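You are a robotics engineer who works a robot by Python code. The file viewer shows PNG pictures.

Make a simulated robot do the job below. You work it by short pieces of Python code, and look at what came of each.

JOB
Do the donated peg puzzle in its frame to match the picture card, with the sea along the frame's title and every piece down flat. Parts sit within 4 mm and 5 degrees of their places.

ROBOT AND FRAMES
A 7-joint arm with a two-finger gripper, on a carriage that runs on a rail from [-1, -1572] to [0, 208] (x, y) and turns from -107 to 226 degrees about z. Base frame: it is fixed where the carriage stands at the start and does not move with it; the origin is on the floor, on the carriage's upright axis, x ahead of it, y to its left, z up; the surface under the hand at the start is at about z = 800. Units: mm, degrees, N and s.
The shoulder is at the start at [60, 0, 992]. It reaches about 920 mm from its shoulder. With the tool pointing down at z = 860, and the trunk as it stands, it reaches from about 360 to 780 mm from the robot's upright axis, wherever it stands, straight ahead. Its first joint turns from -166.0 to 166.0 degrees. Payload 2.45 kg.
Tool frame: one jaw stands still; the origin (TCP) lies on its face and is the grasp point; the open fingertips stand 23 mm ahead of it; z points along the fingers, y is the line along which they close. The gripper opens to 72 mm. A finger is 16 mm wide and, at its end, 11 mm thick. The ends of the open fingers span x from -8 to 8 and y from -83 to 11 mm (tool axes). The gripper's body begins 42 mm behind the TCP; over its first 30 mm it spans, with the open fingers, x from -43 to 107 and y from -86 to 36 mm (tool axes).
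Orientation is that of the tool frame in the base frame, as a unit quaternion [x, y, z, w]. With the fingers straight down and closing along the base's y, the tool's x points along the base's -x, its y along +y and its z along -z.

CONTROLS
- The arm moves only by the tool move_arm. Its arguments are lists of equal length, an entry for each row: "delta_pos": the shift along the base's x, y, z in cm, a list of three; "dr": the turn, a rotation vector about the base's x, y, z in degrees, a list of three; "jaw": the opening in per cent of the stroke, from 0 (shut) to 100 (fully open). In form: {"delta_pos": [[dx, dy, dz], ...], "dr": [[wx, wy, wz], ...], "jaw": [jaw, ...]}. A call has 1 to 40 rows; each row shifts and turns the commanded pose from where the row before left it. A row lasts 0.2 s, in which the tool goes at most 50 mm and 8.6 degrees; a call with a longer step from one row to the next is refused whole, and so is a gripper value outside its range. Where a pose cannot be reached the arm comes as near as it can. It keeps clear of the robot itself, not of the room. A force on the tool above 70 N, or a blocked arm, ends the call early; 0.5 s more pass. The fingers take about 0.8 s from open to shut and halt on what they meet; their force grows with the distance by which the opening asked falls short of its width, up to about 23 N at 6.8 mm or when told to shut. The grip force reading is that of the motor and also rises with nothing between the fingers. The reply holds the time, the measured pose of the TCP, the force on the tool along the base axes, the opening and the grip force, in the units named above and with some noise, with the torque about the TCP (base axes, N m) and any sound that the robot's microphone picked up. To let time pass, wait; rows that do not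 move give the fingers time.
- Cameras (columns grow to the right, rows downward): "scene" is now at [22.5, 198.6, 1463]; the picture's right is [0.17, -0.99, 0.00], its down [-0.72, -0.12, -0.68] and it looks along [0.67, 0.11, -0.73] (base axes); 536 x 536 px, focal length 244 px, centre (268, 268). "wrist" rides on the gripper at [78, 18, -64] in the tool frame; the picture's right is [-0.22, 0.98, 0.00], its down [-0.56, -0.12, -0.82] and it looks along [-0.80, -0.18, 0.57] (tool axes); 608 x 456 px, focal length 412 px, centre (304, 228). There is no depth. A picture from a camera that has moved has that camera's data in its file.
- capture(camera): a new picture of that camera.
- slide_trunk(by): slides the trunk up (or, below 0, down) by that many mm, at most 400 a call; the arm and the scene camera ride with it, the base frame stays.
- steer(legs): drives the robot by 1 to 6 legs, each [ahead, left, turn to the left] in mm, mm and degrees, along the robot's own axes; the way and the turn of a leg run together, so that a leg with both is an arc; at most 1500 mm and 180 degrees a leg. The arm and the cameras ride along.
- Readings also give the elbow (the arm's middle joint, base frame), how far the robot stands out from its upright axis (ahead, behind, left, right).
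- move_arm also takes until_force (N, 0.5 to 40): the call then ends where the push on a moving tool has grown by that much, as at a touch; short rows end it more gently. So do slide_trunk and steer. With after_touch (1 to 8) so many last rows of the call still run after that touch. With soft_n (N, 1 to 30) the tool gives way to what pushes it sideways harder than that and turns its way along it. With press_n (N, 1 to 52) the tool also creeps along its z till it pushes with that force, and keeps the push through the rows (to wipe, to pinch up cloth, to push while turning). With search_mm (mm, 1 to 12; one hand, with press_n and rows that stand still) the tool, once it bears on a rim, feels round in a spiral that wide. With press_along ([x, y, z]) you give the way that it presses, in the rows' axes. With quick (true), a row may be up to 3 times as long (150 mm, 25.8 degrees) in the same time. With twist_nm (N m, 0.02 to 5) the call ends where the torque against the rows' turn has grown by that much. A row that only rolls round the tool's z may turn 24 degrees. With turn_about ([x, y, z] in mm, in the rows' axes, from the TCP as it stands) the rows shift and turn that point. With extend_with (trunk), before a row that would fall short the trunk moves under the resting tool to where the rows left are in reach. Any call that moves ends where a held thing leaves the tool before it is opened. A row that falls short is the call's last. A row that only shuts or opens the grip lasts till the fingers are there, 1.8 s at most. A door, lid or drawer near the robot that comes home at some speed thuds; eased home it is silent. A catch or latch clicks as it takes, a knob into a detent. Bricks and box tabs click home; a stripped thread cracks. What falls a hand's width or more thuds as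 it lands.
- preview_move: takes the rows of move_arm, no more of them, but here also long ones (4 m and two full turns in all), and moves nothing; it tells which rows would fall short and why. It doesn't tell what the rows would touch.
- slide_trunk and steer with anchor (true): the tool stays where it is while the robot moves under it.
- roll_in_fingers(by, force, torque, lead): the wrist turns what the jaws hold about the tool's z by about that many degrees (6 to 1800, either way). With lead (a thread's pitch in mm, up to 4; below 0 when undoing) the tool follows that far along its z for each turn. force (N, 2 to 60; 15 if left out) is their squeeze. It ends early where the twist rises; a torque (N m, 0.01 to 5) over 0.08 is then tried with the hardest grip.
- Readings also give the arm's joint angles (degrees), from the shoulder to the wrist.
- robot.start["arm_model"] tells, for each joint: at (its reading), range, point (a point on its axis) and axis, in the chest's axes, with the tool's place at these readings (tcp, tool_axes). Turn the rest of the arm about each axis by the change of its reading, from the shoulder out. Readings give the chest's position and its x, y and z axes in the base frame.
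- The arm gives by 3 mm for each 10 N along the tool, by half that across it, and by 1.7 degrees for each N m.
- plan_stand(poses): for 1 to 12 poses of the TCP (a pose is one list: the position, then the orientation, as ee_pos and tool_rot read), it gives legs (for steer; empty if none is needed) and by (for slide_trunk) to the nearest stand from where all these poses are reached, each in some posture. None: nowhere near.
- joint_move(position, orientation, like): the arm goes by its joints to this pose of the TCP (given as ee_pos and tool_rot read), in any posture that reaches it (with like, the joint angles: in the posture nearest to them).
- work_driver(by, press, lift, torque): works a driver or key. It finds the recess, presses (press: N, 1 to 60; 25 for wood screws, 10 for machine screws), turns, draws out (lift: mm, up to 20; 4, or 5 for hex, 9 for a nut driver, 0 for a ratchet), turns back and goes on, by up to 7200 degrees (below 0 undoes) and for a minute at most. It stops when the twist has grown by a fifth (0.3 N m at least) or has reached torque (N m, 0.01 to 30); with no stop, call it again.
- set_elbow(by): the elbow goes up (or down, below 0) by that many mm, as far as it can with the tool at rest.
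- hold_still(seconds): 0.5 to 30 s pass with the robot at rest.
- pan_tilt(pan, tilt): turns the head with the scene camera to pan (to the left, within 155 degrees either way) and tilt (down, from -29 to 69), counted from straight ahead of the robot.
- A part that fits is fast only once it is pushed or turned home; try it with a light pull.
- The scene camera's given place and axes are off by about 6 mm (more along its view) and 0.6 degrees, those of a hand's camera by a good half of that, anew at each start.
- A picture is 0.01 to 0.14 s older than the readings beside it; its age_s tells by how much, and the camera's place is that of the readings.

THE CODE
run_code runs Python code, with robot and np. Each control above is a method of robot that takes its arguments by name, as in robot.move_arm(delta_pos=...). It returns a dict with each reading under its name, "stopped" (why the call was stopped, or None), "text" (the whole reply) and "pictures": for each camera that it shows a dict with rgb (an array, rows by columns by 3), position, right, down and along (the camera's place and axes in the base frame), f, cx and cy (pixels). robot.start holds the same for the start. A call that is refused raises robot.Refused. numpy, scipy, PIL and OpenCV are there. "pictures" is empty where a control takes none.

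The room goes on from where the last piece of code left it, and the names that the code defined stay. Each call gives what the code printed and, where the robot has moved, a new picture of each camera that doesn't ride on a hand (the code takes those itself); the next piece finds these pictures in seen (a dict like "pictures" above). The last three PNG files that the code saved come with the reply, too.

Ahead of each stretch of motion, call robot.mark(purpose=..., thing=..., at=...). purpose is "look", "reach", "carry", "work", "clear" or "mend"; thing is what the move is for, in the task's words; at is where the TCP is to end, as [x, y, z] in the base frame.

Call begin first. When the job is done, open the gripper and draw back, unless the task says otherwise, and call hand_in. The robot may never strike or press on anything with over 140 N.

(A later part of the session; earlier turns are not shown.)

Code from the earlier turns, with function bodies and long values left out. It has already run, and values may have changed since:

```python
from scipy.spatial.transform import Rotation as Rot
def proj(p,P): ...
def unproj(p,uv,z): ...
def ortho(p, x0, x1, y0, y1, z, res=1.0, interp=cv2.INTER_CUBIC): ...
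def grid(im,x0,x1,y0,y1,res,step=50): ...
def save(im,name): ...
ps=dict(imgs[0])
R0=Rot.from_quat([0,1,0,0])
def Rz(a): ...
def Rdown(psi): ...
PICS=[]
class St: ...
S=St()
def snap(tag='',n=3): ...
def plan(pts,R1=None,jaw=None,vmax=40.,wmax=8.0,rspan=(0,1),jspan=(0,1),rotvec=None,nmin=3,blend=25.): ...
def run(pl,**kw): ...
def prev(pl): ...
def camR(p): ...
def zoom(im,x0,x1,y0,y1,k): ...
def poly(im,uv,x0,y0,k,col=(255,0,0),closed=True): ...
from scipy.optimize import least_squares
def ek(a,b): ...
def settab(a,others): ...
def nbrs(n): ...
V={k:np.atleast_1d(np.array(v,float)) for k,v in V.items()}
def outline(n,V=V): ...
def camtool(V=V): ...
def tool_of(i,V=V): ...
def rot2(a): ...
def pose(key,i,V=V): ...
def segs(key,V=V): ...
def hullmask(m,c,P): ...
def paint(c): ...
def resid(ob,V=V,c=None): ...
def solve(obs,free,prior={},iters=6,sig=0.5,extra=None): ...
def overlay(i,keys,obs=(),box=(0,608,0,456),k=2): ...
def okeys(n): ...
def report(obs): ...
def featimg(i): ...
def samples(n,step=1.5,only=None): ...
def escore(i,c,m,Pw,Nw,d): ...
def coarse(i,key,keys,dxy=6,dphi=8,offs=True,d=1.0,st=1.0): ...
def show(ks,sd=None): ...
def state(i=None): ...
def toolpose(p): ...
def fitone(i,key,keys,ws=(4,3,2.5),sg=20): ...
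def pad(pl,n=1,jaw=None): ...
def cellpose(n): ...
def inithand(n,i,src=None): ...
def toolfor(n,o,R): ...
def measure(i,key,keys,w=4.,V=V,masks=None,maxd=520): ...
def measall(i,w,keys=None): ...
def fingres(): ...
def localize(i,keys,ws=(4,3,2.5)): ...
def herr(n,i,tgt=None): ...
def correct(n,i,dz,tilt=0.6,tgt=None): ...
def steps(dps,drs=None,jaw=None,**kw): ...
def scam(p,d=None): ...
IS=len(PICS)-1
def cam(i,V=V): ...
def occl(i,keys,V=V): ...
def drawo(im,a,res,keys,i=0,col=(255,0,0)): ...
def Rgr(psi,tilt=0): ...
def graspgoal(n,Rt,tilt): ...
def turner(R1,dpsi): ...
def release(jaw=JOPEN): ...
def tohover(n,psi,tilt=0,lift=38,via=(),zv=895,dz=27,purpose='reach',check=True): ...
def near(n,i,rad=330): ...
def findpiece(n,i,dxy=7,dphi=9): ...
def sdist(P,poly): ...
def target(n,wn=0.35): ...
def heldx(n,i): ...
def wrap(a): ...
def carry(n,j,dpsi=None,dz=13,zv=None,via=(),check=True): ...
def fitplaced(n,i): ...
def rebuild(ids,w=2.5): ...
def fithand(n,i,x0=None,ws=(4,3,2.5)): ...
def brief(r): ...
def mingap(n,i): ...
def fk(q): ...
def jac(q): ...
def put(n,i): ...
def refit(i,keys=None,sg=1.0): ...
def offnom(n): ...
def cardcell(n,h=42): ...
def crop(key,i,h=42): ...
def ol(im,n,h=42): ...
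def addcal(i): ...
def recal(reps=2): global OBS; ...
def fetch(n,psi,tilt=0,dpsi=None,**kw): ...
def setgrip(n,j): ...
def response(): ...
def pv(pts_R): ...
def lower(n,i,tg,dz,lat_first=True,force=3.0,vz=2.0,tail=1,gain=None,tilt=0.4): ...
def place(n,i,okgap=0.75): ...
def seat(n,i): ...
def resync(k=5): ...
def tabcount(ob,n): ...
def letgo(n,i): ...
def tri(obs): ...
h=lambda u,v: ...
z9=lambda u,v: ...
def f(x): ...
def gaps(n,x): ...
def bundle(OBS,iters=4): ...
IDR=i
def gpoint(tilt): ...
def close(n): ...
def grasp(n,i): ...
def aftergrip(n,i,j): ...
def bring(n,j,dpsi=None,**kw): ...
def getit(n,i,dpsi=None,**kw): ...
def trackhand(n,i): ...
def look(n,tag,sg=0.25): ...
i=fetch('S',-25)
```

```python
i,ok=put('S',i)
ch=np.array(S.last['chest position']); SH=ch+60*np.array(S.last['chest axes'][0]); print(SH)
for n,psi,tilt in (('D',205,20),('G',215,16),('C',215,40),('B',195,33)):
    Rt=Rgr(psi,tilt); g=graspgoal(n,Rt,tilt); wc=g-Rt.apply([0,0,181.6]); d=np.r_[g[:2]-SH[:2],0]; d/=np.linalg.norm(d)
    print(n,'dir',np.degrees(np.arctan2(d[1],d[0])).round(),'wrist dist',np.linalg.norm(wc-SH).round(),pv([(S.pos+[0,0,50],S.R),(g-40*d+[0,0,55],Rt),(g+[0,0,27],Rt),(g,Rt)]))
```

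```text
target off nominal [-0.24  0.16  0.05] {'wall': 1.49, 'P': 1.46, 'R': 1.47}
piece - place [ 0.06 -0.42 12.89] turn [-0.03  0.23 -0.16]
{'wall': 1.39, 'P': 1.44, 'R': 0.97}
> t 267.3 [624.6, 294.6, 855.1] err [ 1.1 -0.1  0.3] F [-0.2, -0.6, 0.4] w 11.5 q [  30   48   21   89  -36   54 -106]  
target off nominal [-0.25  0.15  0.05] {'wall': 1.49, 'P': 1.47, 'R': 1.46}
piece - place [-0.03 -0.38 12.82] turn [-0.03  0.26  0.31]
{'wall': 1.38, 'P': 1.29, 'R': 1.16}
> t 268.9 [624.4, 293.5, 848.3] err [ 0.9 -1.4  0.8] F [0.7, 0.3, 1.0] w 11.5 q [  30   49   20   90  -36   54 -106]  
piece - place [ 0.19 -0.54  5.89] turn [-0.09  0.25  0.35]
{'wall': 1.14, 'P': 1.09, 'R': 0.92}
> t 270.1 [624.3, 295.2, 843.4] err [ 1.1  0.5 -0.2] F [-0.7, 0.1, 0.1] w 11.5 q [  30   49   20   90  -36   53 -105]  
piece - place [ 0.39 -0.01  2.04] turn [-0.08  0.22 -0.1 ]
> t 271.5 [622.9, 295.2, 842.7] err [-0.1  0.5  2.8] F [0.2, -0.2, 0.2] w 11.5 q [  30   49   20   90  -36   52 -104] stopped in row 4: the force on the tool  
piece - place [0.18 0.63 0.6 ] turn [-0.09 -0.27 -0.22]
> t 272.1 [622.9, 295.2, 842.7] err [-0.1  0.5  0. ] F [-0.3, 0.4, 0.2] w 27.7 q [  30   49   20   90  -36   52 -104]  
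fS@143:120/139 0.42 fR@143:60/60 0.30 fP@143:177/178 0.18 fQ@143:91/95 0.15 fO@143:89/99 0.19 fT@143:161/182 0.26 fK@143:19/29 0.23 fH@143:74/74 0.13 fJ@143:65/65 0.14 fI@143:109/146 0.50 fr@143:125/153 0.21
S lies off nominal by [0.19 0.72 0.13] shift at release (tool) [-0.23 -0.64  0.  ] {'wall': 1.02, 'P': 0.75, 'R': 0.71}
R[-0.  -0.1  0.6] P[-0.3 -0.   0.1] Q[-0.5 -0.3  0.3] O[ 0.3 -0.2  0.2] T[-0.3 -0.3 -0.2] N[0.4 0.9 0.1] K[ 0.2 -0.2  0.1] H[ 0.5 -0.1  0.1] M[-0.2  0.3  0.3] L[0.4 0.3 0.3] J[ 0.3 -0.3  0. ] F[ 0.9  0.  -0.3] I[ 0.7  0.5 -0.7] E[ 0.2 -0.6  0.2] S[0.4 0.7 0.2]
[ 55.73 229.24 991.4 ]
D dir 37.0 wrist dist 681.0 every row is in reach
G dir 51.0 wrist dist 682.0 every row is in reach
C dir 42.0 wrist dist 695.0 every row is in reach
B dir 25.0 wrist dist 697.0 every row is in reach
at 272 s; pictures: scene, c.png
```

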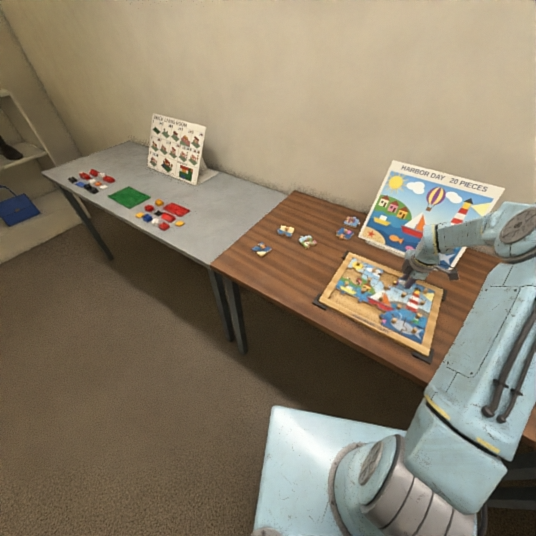

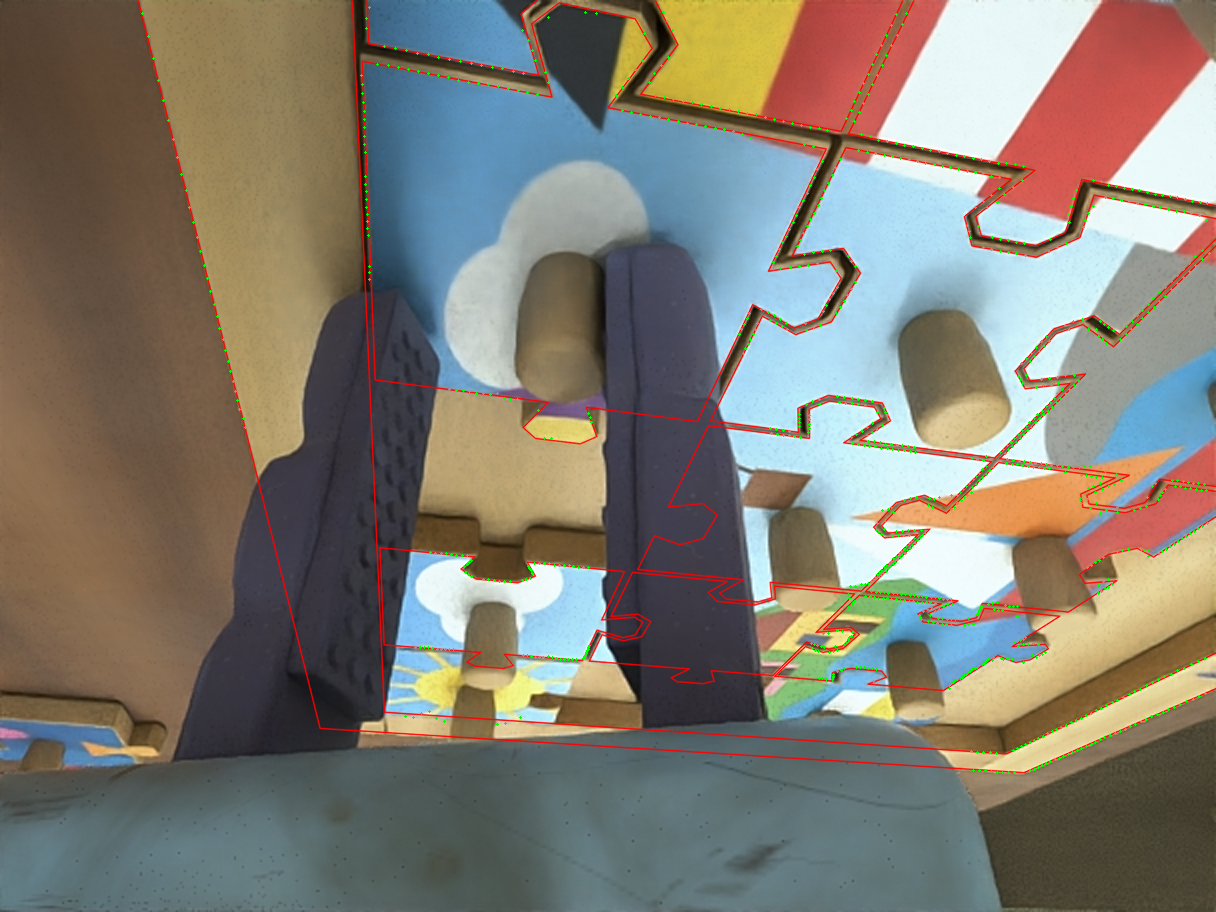

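```python
V['tD'][:]=(653,678,56)
i=fetch('D',205,20)
```

```text
> t 276.1 [651.7, 669.3, 865.3] err [0.8 0.9 0.6] F [-0.1, 0.1, -0.2] w 27.7 q [  -1   65   31   56  -59   58 -161]  
tD@144:137/152 0.16
tD [655.27 679.71  62.93] moved [2.27 1.71 6.93] {'oDL': np.float64(5.6), 'oDM': np.float64(4.8), 'oDK': np.float64(-5.2)}
> t 277.3 [653.2, 668.4, 836.4] err [ 0.8 -1.  -1.4] F [1.1, -0.1, -0.1] w 27.7 q [  -1   67   31   56  -59   55 -159]  
grip error (tool) [ 0.2  -0.83 -0.39]
tD@145:125/136 0.22
> t 278.0 [653.2, 668.5, 836.5] err [ 0.8 -0.9 -1.3] F [-0.2, -0.2, -0.1] w 11.5 q [  -1   67   31   56  -59   55 -159]  
hD [-3.75 -5.79 27.74 -0.06 -0.06  0.24] 128/141 0.14
{'DL': (5.6, 11, 11, True), 'DM': (4.8, 0, 0, True), 'DK': (-5.2, 6, 11, True)}
target off nominal [ 0.01 -0.06 -0.03] {'wall': 1.45, 'L': 1.34, 'M': 1.15, 'K': 1.56}
> t 281.1 [562.8, 462.6, 856.4] err [-2.6 -0.8 -0.8] F [-0.5, 0.5, 0.2] w 11.5 q [  2  44  13  98 -58  47 -87]  
piece - place [-1.14  0.35 13.14] turn [-0.09  0.13 -0.05]
at 281 s; pictures: scene, a.png, b.png
```

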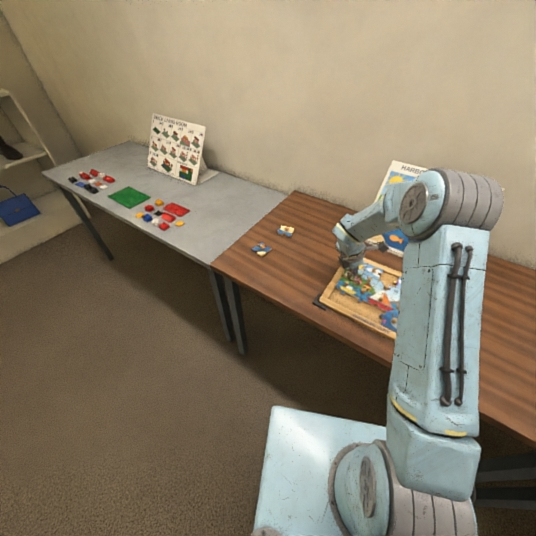

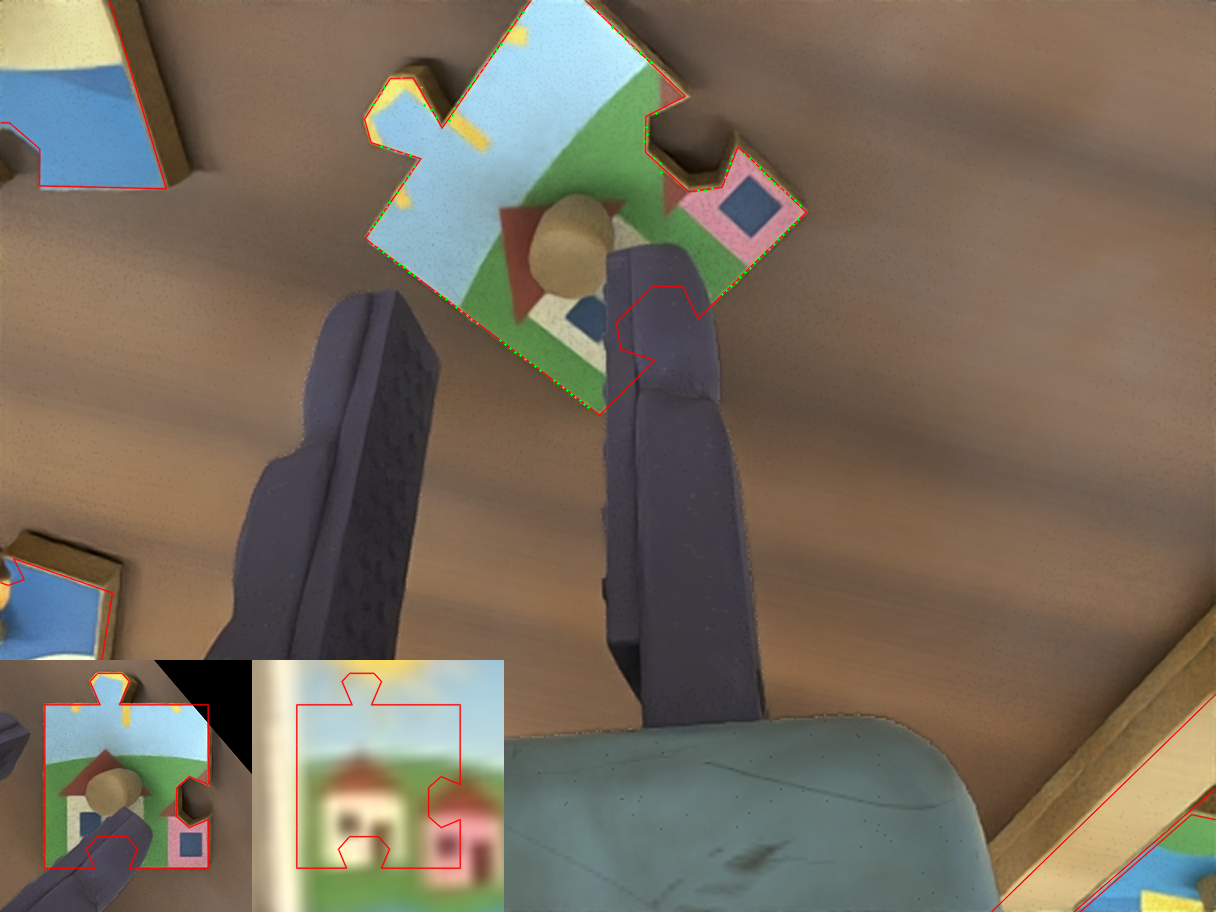

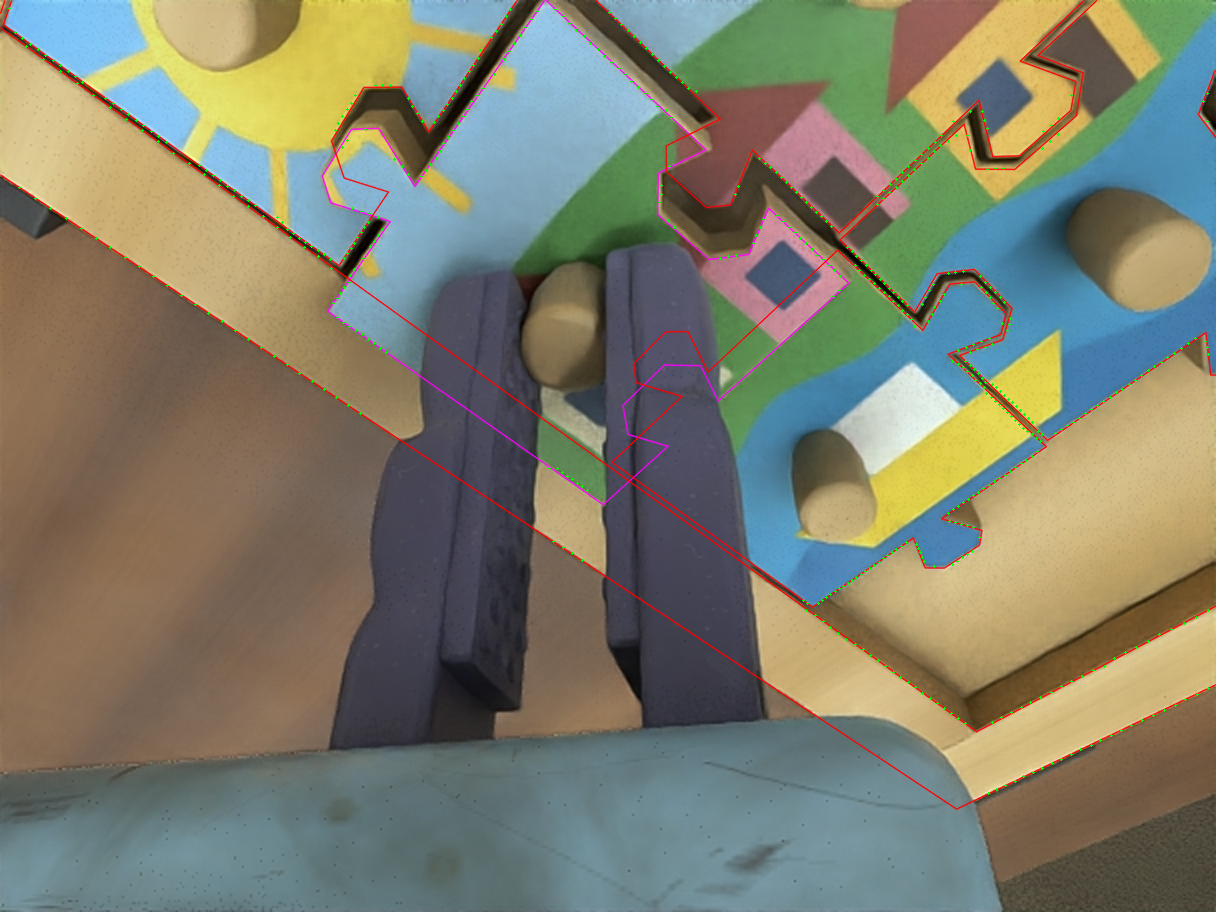

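```python
i,ok=put('D',i)
```

```text
target off nominal [ 0.05 -0.11  0.09] {'wall': 1.48, 'L': 1.21, 'M': 1.36, 'K': 1.59}
piece - place [-1.2   0.47 13.14] turn [-0.09  0.13 -0.14]
{'wall': 1.03, 'L': 1.1, 'M': 0.57, 'K': 0.25}
> t 282.0 [565.1, 463.1, 855.8] err [-1.2  0.1  0.3] F [0.3, 0.2, -0.4] w 11.5 q [  2  44  13  98 -58  47 -87]  
target off nominal [ 0.09 -0.12  0.11] {'wall': 1.48, 'L': 1.17, 'M': 1.44, 'K': 1.56}
piece - place [ 0.01 -0.21 11.88] turn [-0.15  0.1  -0.17]
{'wall': 1.71, 'L': 0.89, 'M': 1.29, 'K': 1.53}
> t 283.6 [565.7, 463.0, 849.6] err [-0.7 -0.   0.4] F [-0.7, 0.0, -0.2] w 11.5 q [  2  45  12  98 -58  46 -86]  
piece - place [ 0.19 -0.18  6.3 ] turn [-0.14  0.09 -0.22]
{'wall': 1.65, 'L': 0.86, 'M': 1.51, 'K': 1.53}
> t 284.8 [565.9, 462.6, 845.9] err [-0.  -0.1  1.1] F [0.6, -0.4, -0.5] w 11.5 q [  1  45  12  98 -58  46 -86]  
piece - place [0.57 0.31 2.63] turn [-0.13  0.07 -0.09]
> t 286.5 [565.7, 464.2, 842.3] err [0.  1.7 1.7] F [0.3, -0.3, 0.8] w 11.5 q [  1  45  12  99 -58  44 -85] stopped in row 6: the force on the tool  
piece - place [0.31 0.36 0.02] turn [ 0.14 -0.24  0.52]
> t 287.3 [565.7, 464.2, 842.3] err [0.  1.7 0. ] F [0.5, 0.2, -0.3] w 27.2 q [  1  45  12  99 -58  44 -85]  
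fD@152:123/138 0.20 fK@152:70/101 0.53 fM@152:128/129 0.29 fL@152:84/85 0.13 fI@152:90/119 0.43 fr@152:104/106 0.18
D lies off nominal by [0.45 0.36 0.46] shift at release (tool) [-0.03 -0.69 -0.01] {'wall': 0.83, 'L': 1.31, 'M': 1.37, 'K': 1.2}
R[-0.  -0.1  0.6] P[-0.3 -0.   0.1] Q[-0.5 -0.3  0.3] O[ 0.3 -0.2  0.2] T[-0.3 -0.3 -0.2] N[0.4 0.9 0.1] K[ 0.5 -0.3 -0.1] H[ 0.5 -0.1  0.1] M[ 0.  -0.1  0. ] L[0.8 0.4 0.3] J[ 0.3 -0.3  0. ] F[ 0.9  0.  -0.3] I[0.9 0.3 0.2] E[ 0.2 -0.6  0.2] S[0.4 0.7 0.2] D[0.5 0.3 0.5]
at 287 s; pictures: scene, c.png
```

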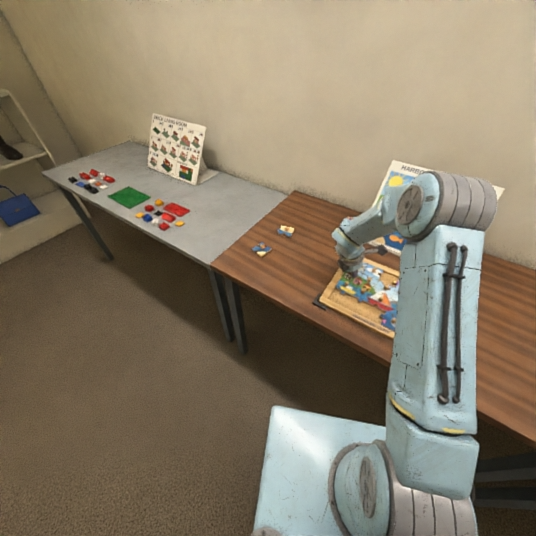

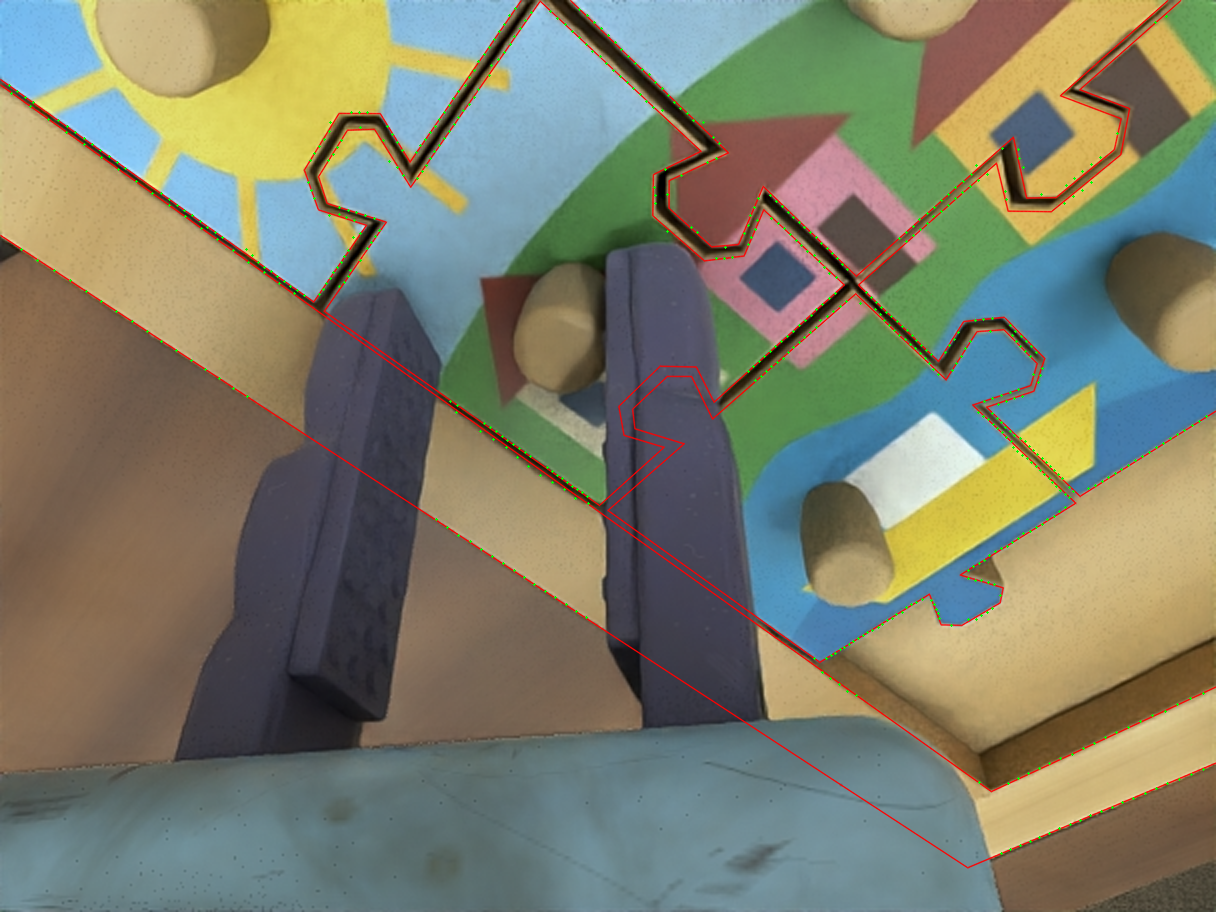

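```python
def scenepic(n=6):
    ims=[robot.capture(camera='scene')['pictures']['scene'] for _ in range(n)]; p=dict(ims[-1]); p['rgb']=np.mean([x['rgb'] for x in ims],0).astype(np.uint8); return p
s1=scenepic()
def drawhand(im,c,t,Rt,x0,y0,k):
    for z in (-42,-72,-100):
        poly(im,proj(c,t+Rt.apply([[x,y,z] for x,y in ((-43,-86),(43,-86),(43,36),(-43,36))])),x0,y0,k,(255,0,0) if z>-80 else (255,128,0))
    an=np.linspace(0,2*np.pi,30,endpoint=False)
    for z in (-100,-140,-182):
        poly(im,proj(c,t+Rt.apply(np.c_[45*np.cos(an),45*np.sin(an),0*an+z])),x0,y0,k,(0,0,255))
    poly(im,proj(c,t+Rt.apply([[0,0,23],[0,0,-182]])),x0,y0,k,(0,255,0),False)
    return im
save(drawhand(zoom(ps['rgb'],355,475,165,315,8),cam(IS),np.array([404.6,15.5,1047.6]),R0,355,165,8),'a.png')
save(drawhand(zoom(s1['rgb'],315,435,185,295,9),scam(s1),np.array(S.last['ee_pos']),S.R,315,185,9),'b.png')
im=zoom(PICS[IDR]['rgb'],360,520,220,400,6); save(im,'c.png')
```

```text
at 287 s; pictures: a.png, b.png, c.png
```

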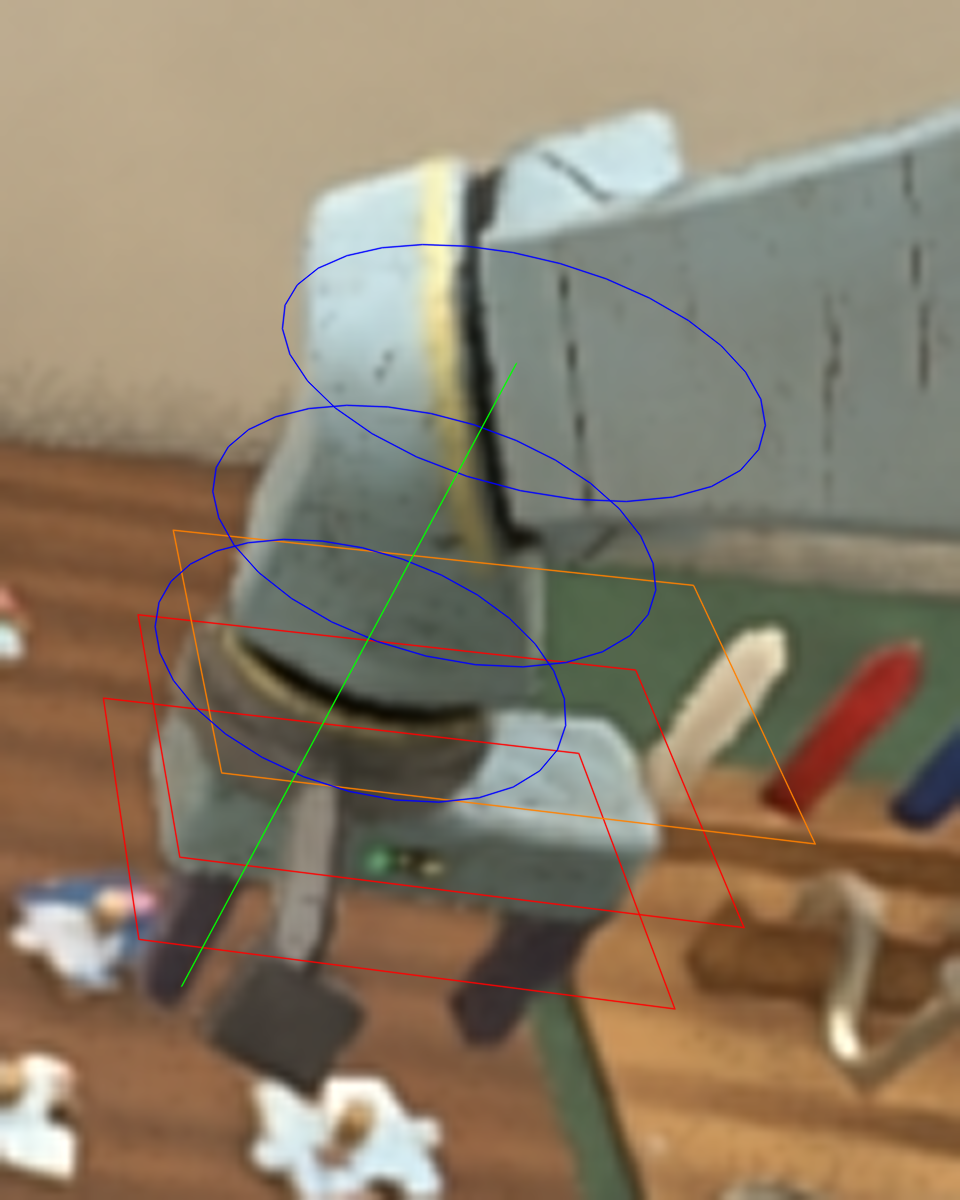

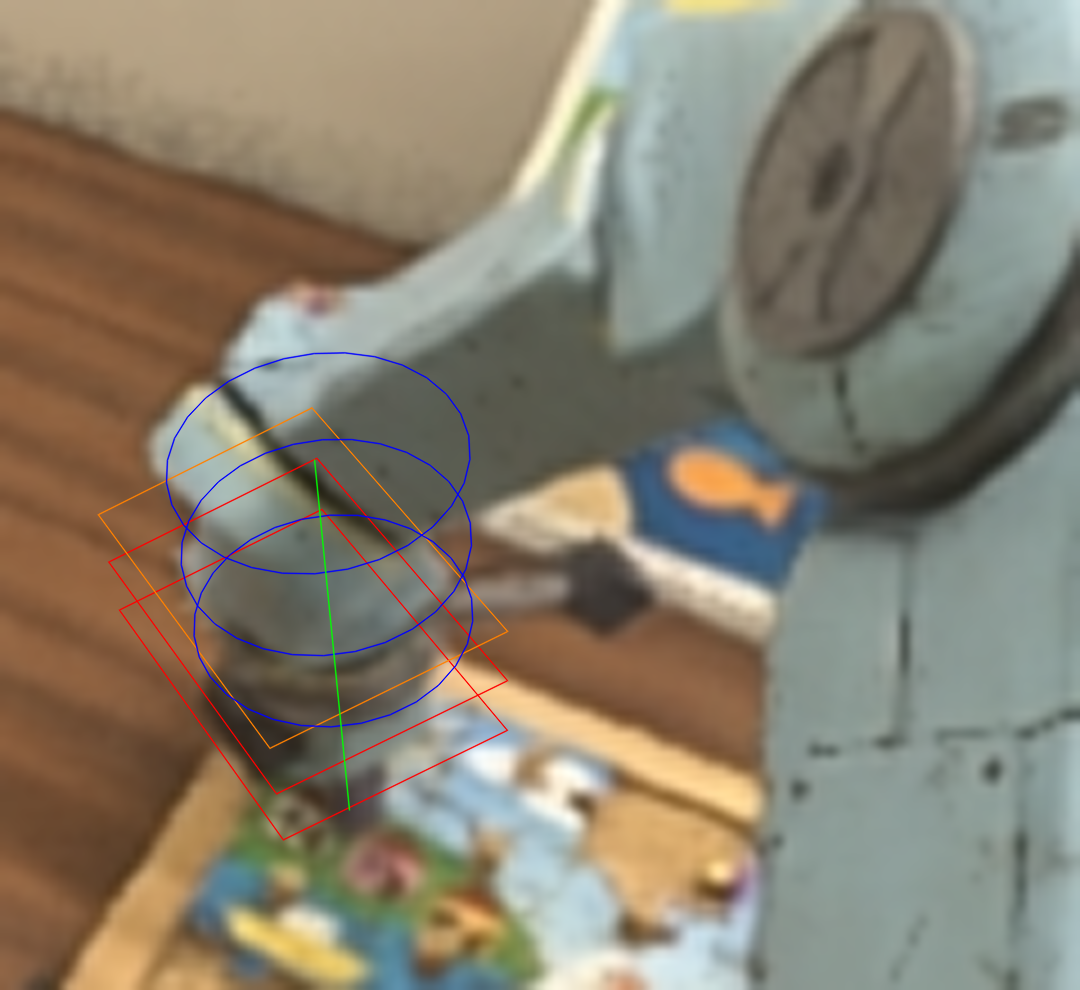

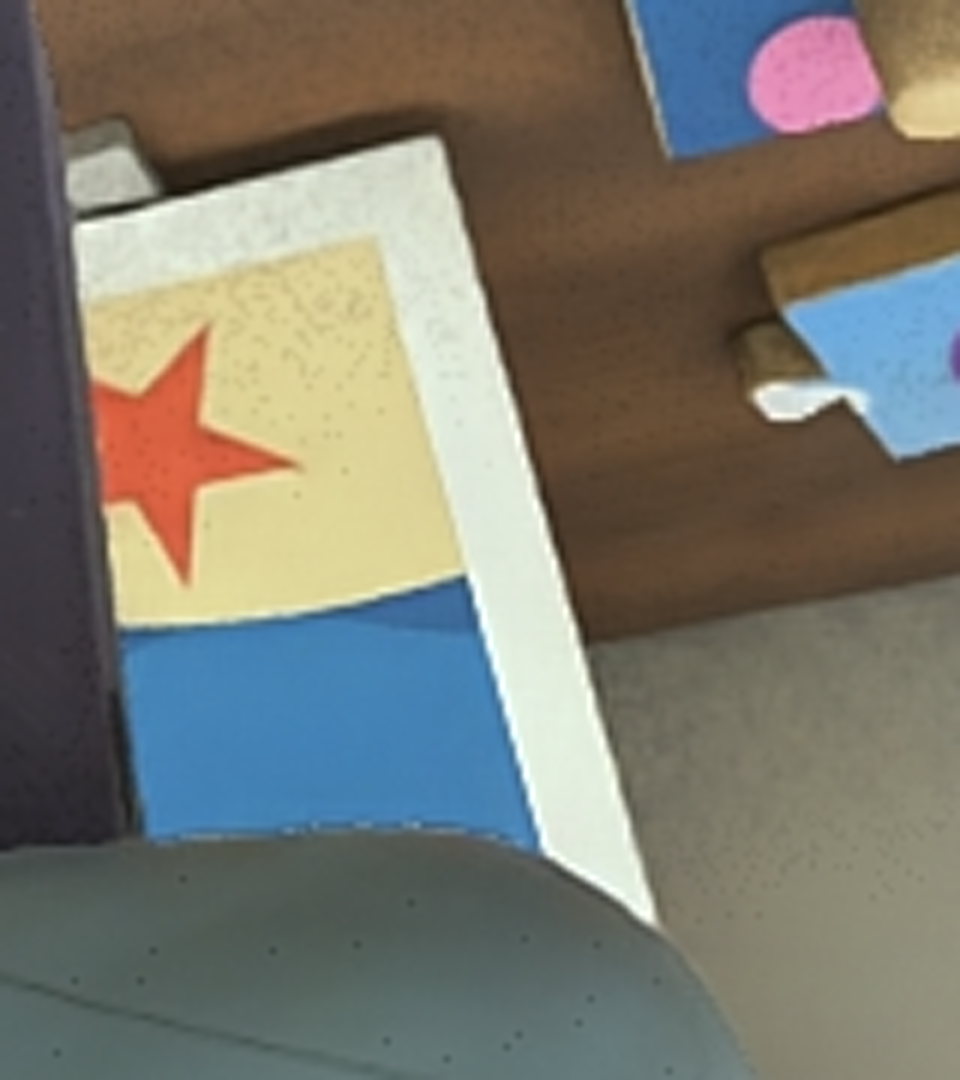

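```python
BL=np.array([797.7,520.5,806.6]); BR=np.array([781.3,180.5,806.5])
e=(BL-BR)/np.linalg.norm(BL-BR); nrm=np.cross(e,[0,0,1])
def f(x):
    up=np.cos(x[0])*np.array([0,0,1])+np.sin(x[0])*nrm
    a,b=proj(cam(IDR),BL),proj(cam(IDR),BL+80*up); d=(b-a)/np.linalg.norm(b-a); q=np.array([360+655/6-.5,220+922/6-.5])-a
    return np.r_[proj(cam(IS),BL+x[1]*up)-z9(294,75),proj(cam(IS),BR+x[1]*up)-z9(1108,153),proj(scam(s1),BR+x[1]*up)-[504,188],q[0]*d[1]-q[1]*d[0]]
o=least_squares(f,[0.3,300]); print(np.degrees(o.x[0]),o.x[1],o.fun)
CUP=np.cos(o.x[0])*np.array([0,0,1])+np.sin(o.x[0])*nrm; CH=o.x[1]; CN=np.cross(e,CUP); print(BL+CH*CUP,CN)
def carddist(P):
    d=P-BL; u=d@e; v=d@CUP; w=d@CN
    du=np.maximum(np.maximum(u,-340-u),0); dv=np.maximum(np.maximum(-v,v-CH),0); dw=np.maximum(np.maximum(-w,w-4),0)
    return np.sqrt(du**2+dv**2+dw**2)
def boxpts(x0,x1,y0,y1,z0,z1,st=5):
    g=np.array(np.meshgrid(*[np.linspace(a,b,max(2,int((b-a)/st)+1)) for a,b in((x0,x1),(y0,y1),(z0,z1))])).reshape(3,-1).T; return g
def cyl(r,z0,z1):
    an=np.linspace(0,2*np.pi,48,endpoint=False); return np.array([[r*np.cos(a),r*np.sin(a),z] for a in an for z in np.arange(z0,z1+.1,5)])
FING=np.r_[boxpts(-8,8,0,11,8,23,4),boxpts(-9,9,0,19,-42,8),boxpts(-8,8,-39,-28,8,23,4),boxpts(-9,9,-47,-28,-42,8)]
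CAMB=np.r_[boxpts(70,112,-2,38,-92,-45),boxpts(30,90,0,22,-100,-75)]
HREAL=np.r_[FING,CAMB,boxpts(-28,28,-86,36,-78,-42),cyl(43,-135,-68),cyl(52,-230,-135)]
HBOX=np.r_[FING,CAMB,boxpts(-43,43,-86,36,-72,-42),cyl(45,-135,-68),cyl(55,-230,-135)]
def clear(t,Rt): 
    a=t+Rt.apply(HREAL); b=t+Rt.apply(HBOX)
    return 'card %.0f / %.0f, lowest body z %.0f / %.0f'%(carddist(a).min(),carddist(b).min(),a[len(FING):,2].min(),b[len(FING):,2].min())
for psi,tilt in ((195,33),(190,35),(185,36)):
    Rt=Rgr(psi,tilt); g=graspgoal('B',Rt,tilt); print('B',psi,tilt,np.linalg.norm(g-Rt.apply([0,0,181.6])-SH).round(),clear(g,Rt),'|',clear(g+[0,0,27],Rt),'|',clear(g+[-25,-10,58],Rt))
for psi in (195,190,185,180):
  for tilt in (55,60,65,70):
    Rt=Rgr(psi,tilt); g=graspgoal('A',Rt,tilt); w=g-Rt.apply([0,0,181.6])-SH
    print('A',psi,tilt,np.linalg.norm(w).round(),np.linalg.norm(w[:2]).round(),clear(g,Rt),'|',clear(g+[0,0,20],Rt))
```

```text
28.178808636845876 299.1426438034084 [ 0.12 -0.04 -0.22  0.08  0.82  0.47 -1.57]
[ 938.8   513.69 1070.29] [ 0.88 -0.04 -0.47]
B 195 33 697.0 card 28 / 28, lowest body z 857 / 849 | card 35 / 35, lowest body z 884 / 876 | card 62 / 62, lowest body z 915 / 907
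B 190 35 694.0 card 26 / 26, lowest body z 855 / 846 | card 36 / 36, lowest body z 882 / 873 | card 62 / 62, lowest body z 913 / 904
B 185 36 694.0 card 27 / 27, lowest body z 854 / 845 | card 38 / 38, lowest body z 881 / 872 | card 63 / 63, lowest body z 912 / 903
A 195 55 733.0 731.0 card 0 / 0, lowest body z 834 / 821 | card 1 / 0, lowest body z 854 / 841
A 195 60 725.0 722.0 card 0 / 0, lowest body z 828 / 815 | card 0 / 0, lowest body z 848 / 835
A 195 65 719.0 714.0 card 0 / 0, lowest body z 820 / 808 | card 0 / 0, lowest body z 840 / 828
A 195 70 715.0 708.0 card 0 / 0, lowest body z 812 / 802 | card 0 / 0, lowest body z 832 / 822
A 190 55 735.0 733.0 card 4 / 3, lowest body z 834 / 821 | card 6 / 5, lowest body z 854 / 841
A 190 60 727.0 724.0 card 4 / 2, lowest body z 828 / 815 | card 6 / 4, lowest body z 848 / 835
A 190 65 722.0 717.0 card 3 / 2, lowest body z 820 / 808 | card 5 / 3, lowest body z 840 / 828
A 190 70 718.0 710.0 card 2 / 1, lowest body z 812 / 802 | card 5 / 3, lowest body z 832 / 822
A 185 55 739.0 737.0 card 10 / 9, lowest body z 834 / 821 | card 12 / 12, lowest body z 854 / 841
A 185 60 732.0 728.0 card 10 / 9, lowest body z 828 / 815 | card 11 / 10, lowest body z 848 / 835
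A 185 65 726.0 721.0 card 9 / 8, lowest body z 820 / 808 | card 11 / 10, lowest body z 840 / 828
A 185 70 722.0 715.0 card 9 / 8, lowest body z 812 / 802 | card 10 / 9, lowest body z 832 / 822
A 180 55 744.0 742.0 card 16 / 16, lowest body z 834 / 821 | card 17 / 17, lowest body z 854 / 841
A 180 60 737.0 734.0 card 16 / 16, lowest body z 828 / 815 | card 18 / 18, lowest body z 848 / 835
A 180 65 732.0 727.0 card 16 / 15, lowest body z 820 / 808 | card 17 / 16, lowest body z 840 / 828
A 180 70 729.0 722.0 card 16 / 15, lowest body z 812 / 802 | card 16 / 16, lowest body z 832 / 822
at 287 s; pictures: none, as the robot has not moved
```

```python
_run=run
def pathclear(pl):
    p,R=S.pos.copy(),S.R; out=[]
    for d,w in zip(pl[0]['delta_pos'],pl[0]['dr']):
        p=p+10*np.array(d); R=Rot.from_rotvec(w,degrees=True)*R; P=p+R.apply(HBOX); Q=p+R.apply(HREAL)
        B=P[len(FING):]; inf=(B[:,0]>425)&(B[:,0]<665)&(B[:,1]>205)&(B[:,1]<500)
        out.append((carddist(P).min(),B[:,2].min(),B[inf,2].min() if inf.any() else 999))
    return np.array(out).min(0)
CLR=[15,835,843]
def run(pl,**kw):
    c=pathclear(pl); print('clearance: card %.0f, body lowest %.0f, over frame %.0f'%tuple(c))
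    if (c<CLR).any(): raise RuntimeError('too close')
    return _run(pl,**kw)
i=fetch('B',192,34)
```

```text
clearance: card 35, body lowest 873, over frame 873
> t 290.0 [778.0, 562.7, 863.6] err [ 1.3  0.6 -0. ] F [-0.1, 0.8, 0.1] w 27.2 q [   6   69   26   48  -62   46 -151]  
tB@153:144/145 0.24
tB [785.47 571.68  86.5 ] moved [ 0.43 -0.15  0.03] {'oBT': np.float64(4.1), 'oBG': np.float64(1.8), 'oBN': np.float64(5.9)}
clearance: card 26, body lowest 849, over frame 949
> t 291.1 [776.6, 561.2, 838.6] err [ 0.7 -0.2  0.8] F [-0.2, 0.4, -0.8] w 27.2 q [   6   70   25   49  -62   43 -148]  
grip error (tool) [-0.79 -0.87  0.25]
tB@154:129/130 0.25
> t 291.9 [776.5, 561.4, 838.3] err [ 0.6 -0.   0.5] F [-0.3, 0.5, -0.3] w 11.3 q [   6   70   25   49  -62   43 -148]  
hB [-7.09 -5.62 27.82 -0.2   0.05 -0.3 ] 130/130 0.29
{'BT': (4.1, 1, 11, True), 'BG': (2.3, 6, 6, False), 'BN': (5.9, 12, 14, True)}
target off nominal [ 0.02  0.58 -0.22] {'wall': 1.19, 'T': 0.78, 'N': 1.01}
clearance: card 27, body lowest 852, over frame 868
> t 296.0 [453.4, 361.3, 858.2] err [-0.1  0.5  1.3] F [0.2, -0.2, -1.1] w 11.3 q [-10  37  -2 120 -61  52 -47]  
piece - place [ 0.1   1.03 15.26] turn [-0.37  0.17  0.1 ]
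at 296 s; pictures: scene, a.png, b.png
```

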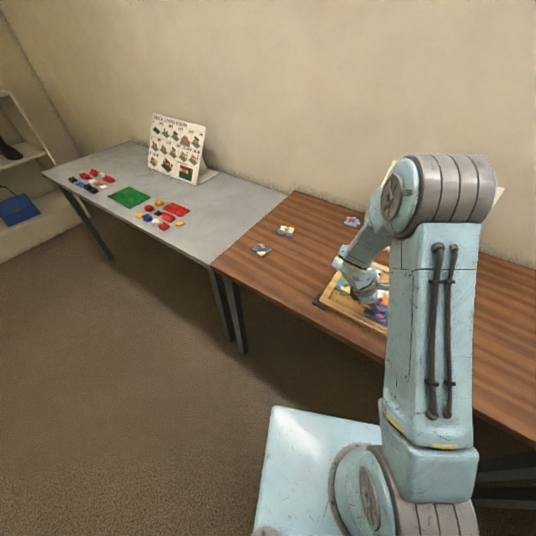

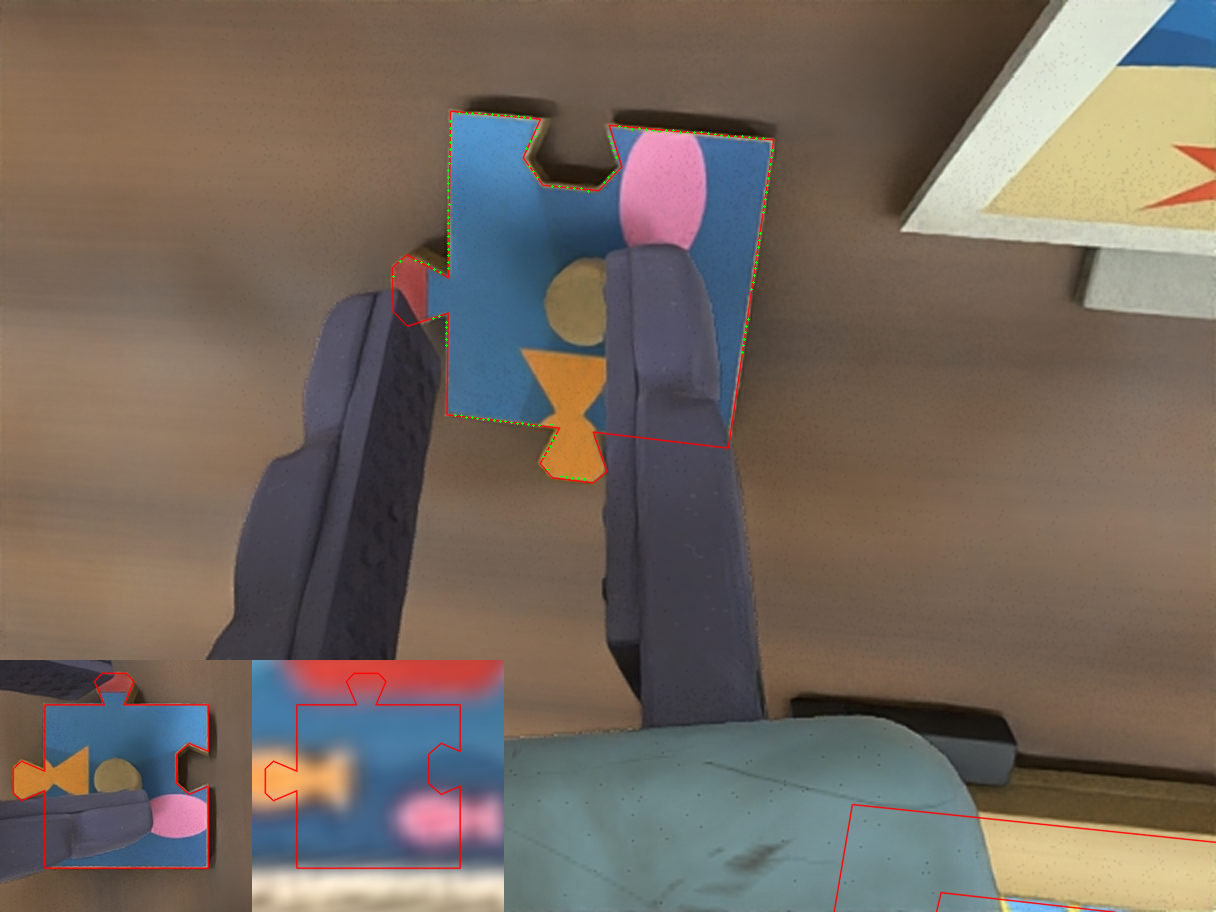

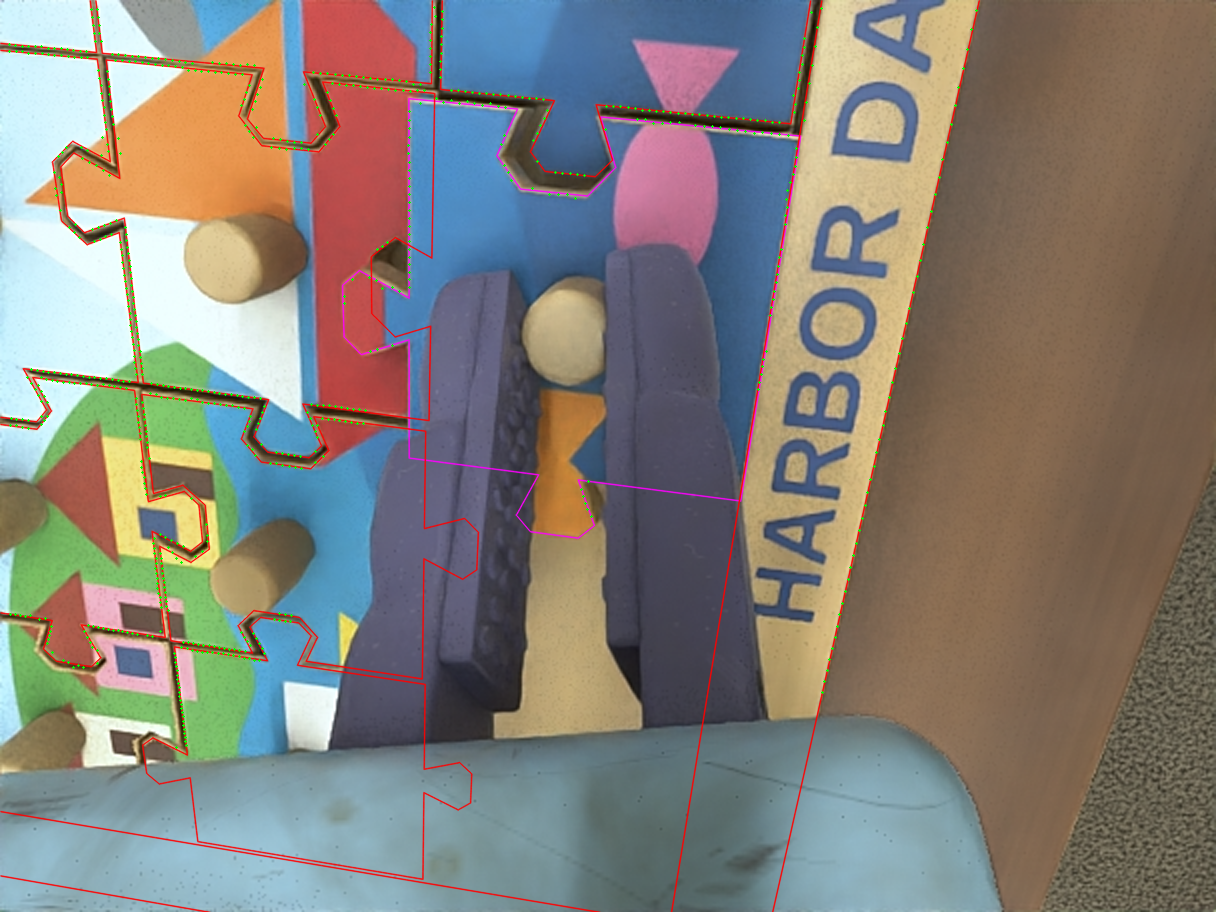

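```python
for _ in range(2): refit(i,None,0.5)
i,ok=put('B',i)
```

```text
target off nominal [ 0.13  0.45 -0.22] {'wall': 1.29, 'T': 0.99, 'N': 1.14}
piece - place [ 0.01  0.57 15.37] turn [-0.37  0.2   0.3 ]
{'wall': 1.37, 'T': 0.45, 'N': 1.32}
> t 297.1 [453.4, 360.7, 854.4] err [-0.1  0.4  1.4] F [-0.1, 0.6, -0.3] w 11.3 q [-10  38  -2 120 -61  52 -46]  
target off nominal [ 0.14  0.46 -0.21] {'wall': 1.31, 'T': 0.99, 'N': 1.15}
piece - place [-0.45 -0.02 11.61] turn [-0.22 -0.1  -0.03]
{'wall': 0.85, 'T': 1.06, 'N': 0.79}
> t 298.7 [453.6, 361.4, 847.2] err [-0.2  1.2  0.3] F [0.6, -0.3, -0.8] w 11.3 q [-10  38  -2 120 -62  51 -45]  
fP@158:10/10 0.18 fQ@158:73/75 0.13 fO@158:64/67 0.31 fT@158:161/163 0.16 fN@158:68/68 0.29 fK@158:80/112 0.19 fM@158:41/41 0.18 fI@158:84/123 0.26 fD@158:46/48 0.56 fr@158:68/68 0.17 hB@158:103/130 0.48
piece - place [1.36 0.36 4.91] turn [-0.17  0.   -0.07]
{'wall': 2.63, 'T': 1.05, 'N': 1.43}
> t 299.7 [453.4, 360.3, 845.1] err [1.  1.  1.1] F [0.5, -0.3, 0.1] w 11.3 q [-10  39  -2 120 -62  50 -45]  
fP@159:8/8 0.11 fQ@159:59/60 0.17 fO@159:65/68 0.25 fT@159:189/191 0.19 fN@159:63/65 0.24 fK@159:66/97 0.20 fM@159:45/45 0.17 fI@159:93/127 0.23 fD@159:37/39 0.64 fr@159:65/65 0.17 hB@159:112/130 0.23
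piece - place [0.66 0.2  2.5 ] turn [-0.27 -0.07 -0.25]
> t 301.0 [453.5, 360.1, 843.5] err [1.4 1.  3.5] F [0.4, -0.8, 0.5] w 11.3 q [-10  39  -2 120 -62  50 -45] stopped in row 4: the force on the tool  
piece - place [ 0.34 -0.3   1.01] turn [-0.03  0.15  0.14]
NOT SEATED
at 301 s; pictures: scene, c.png
```

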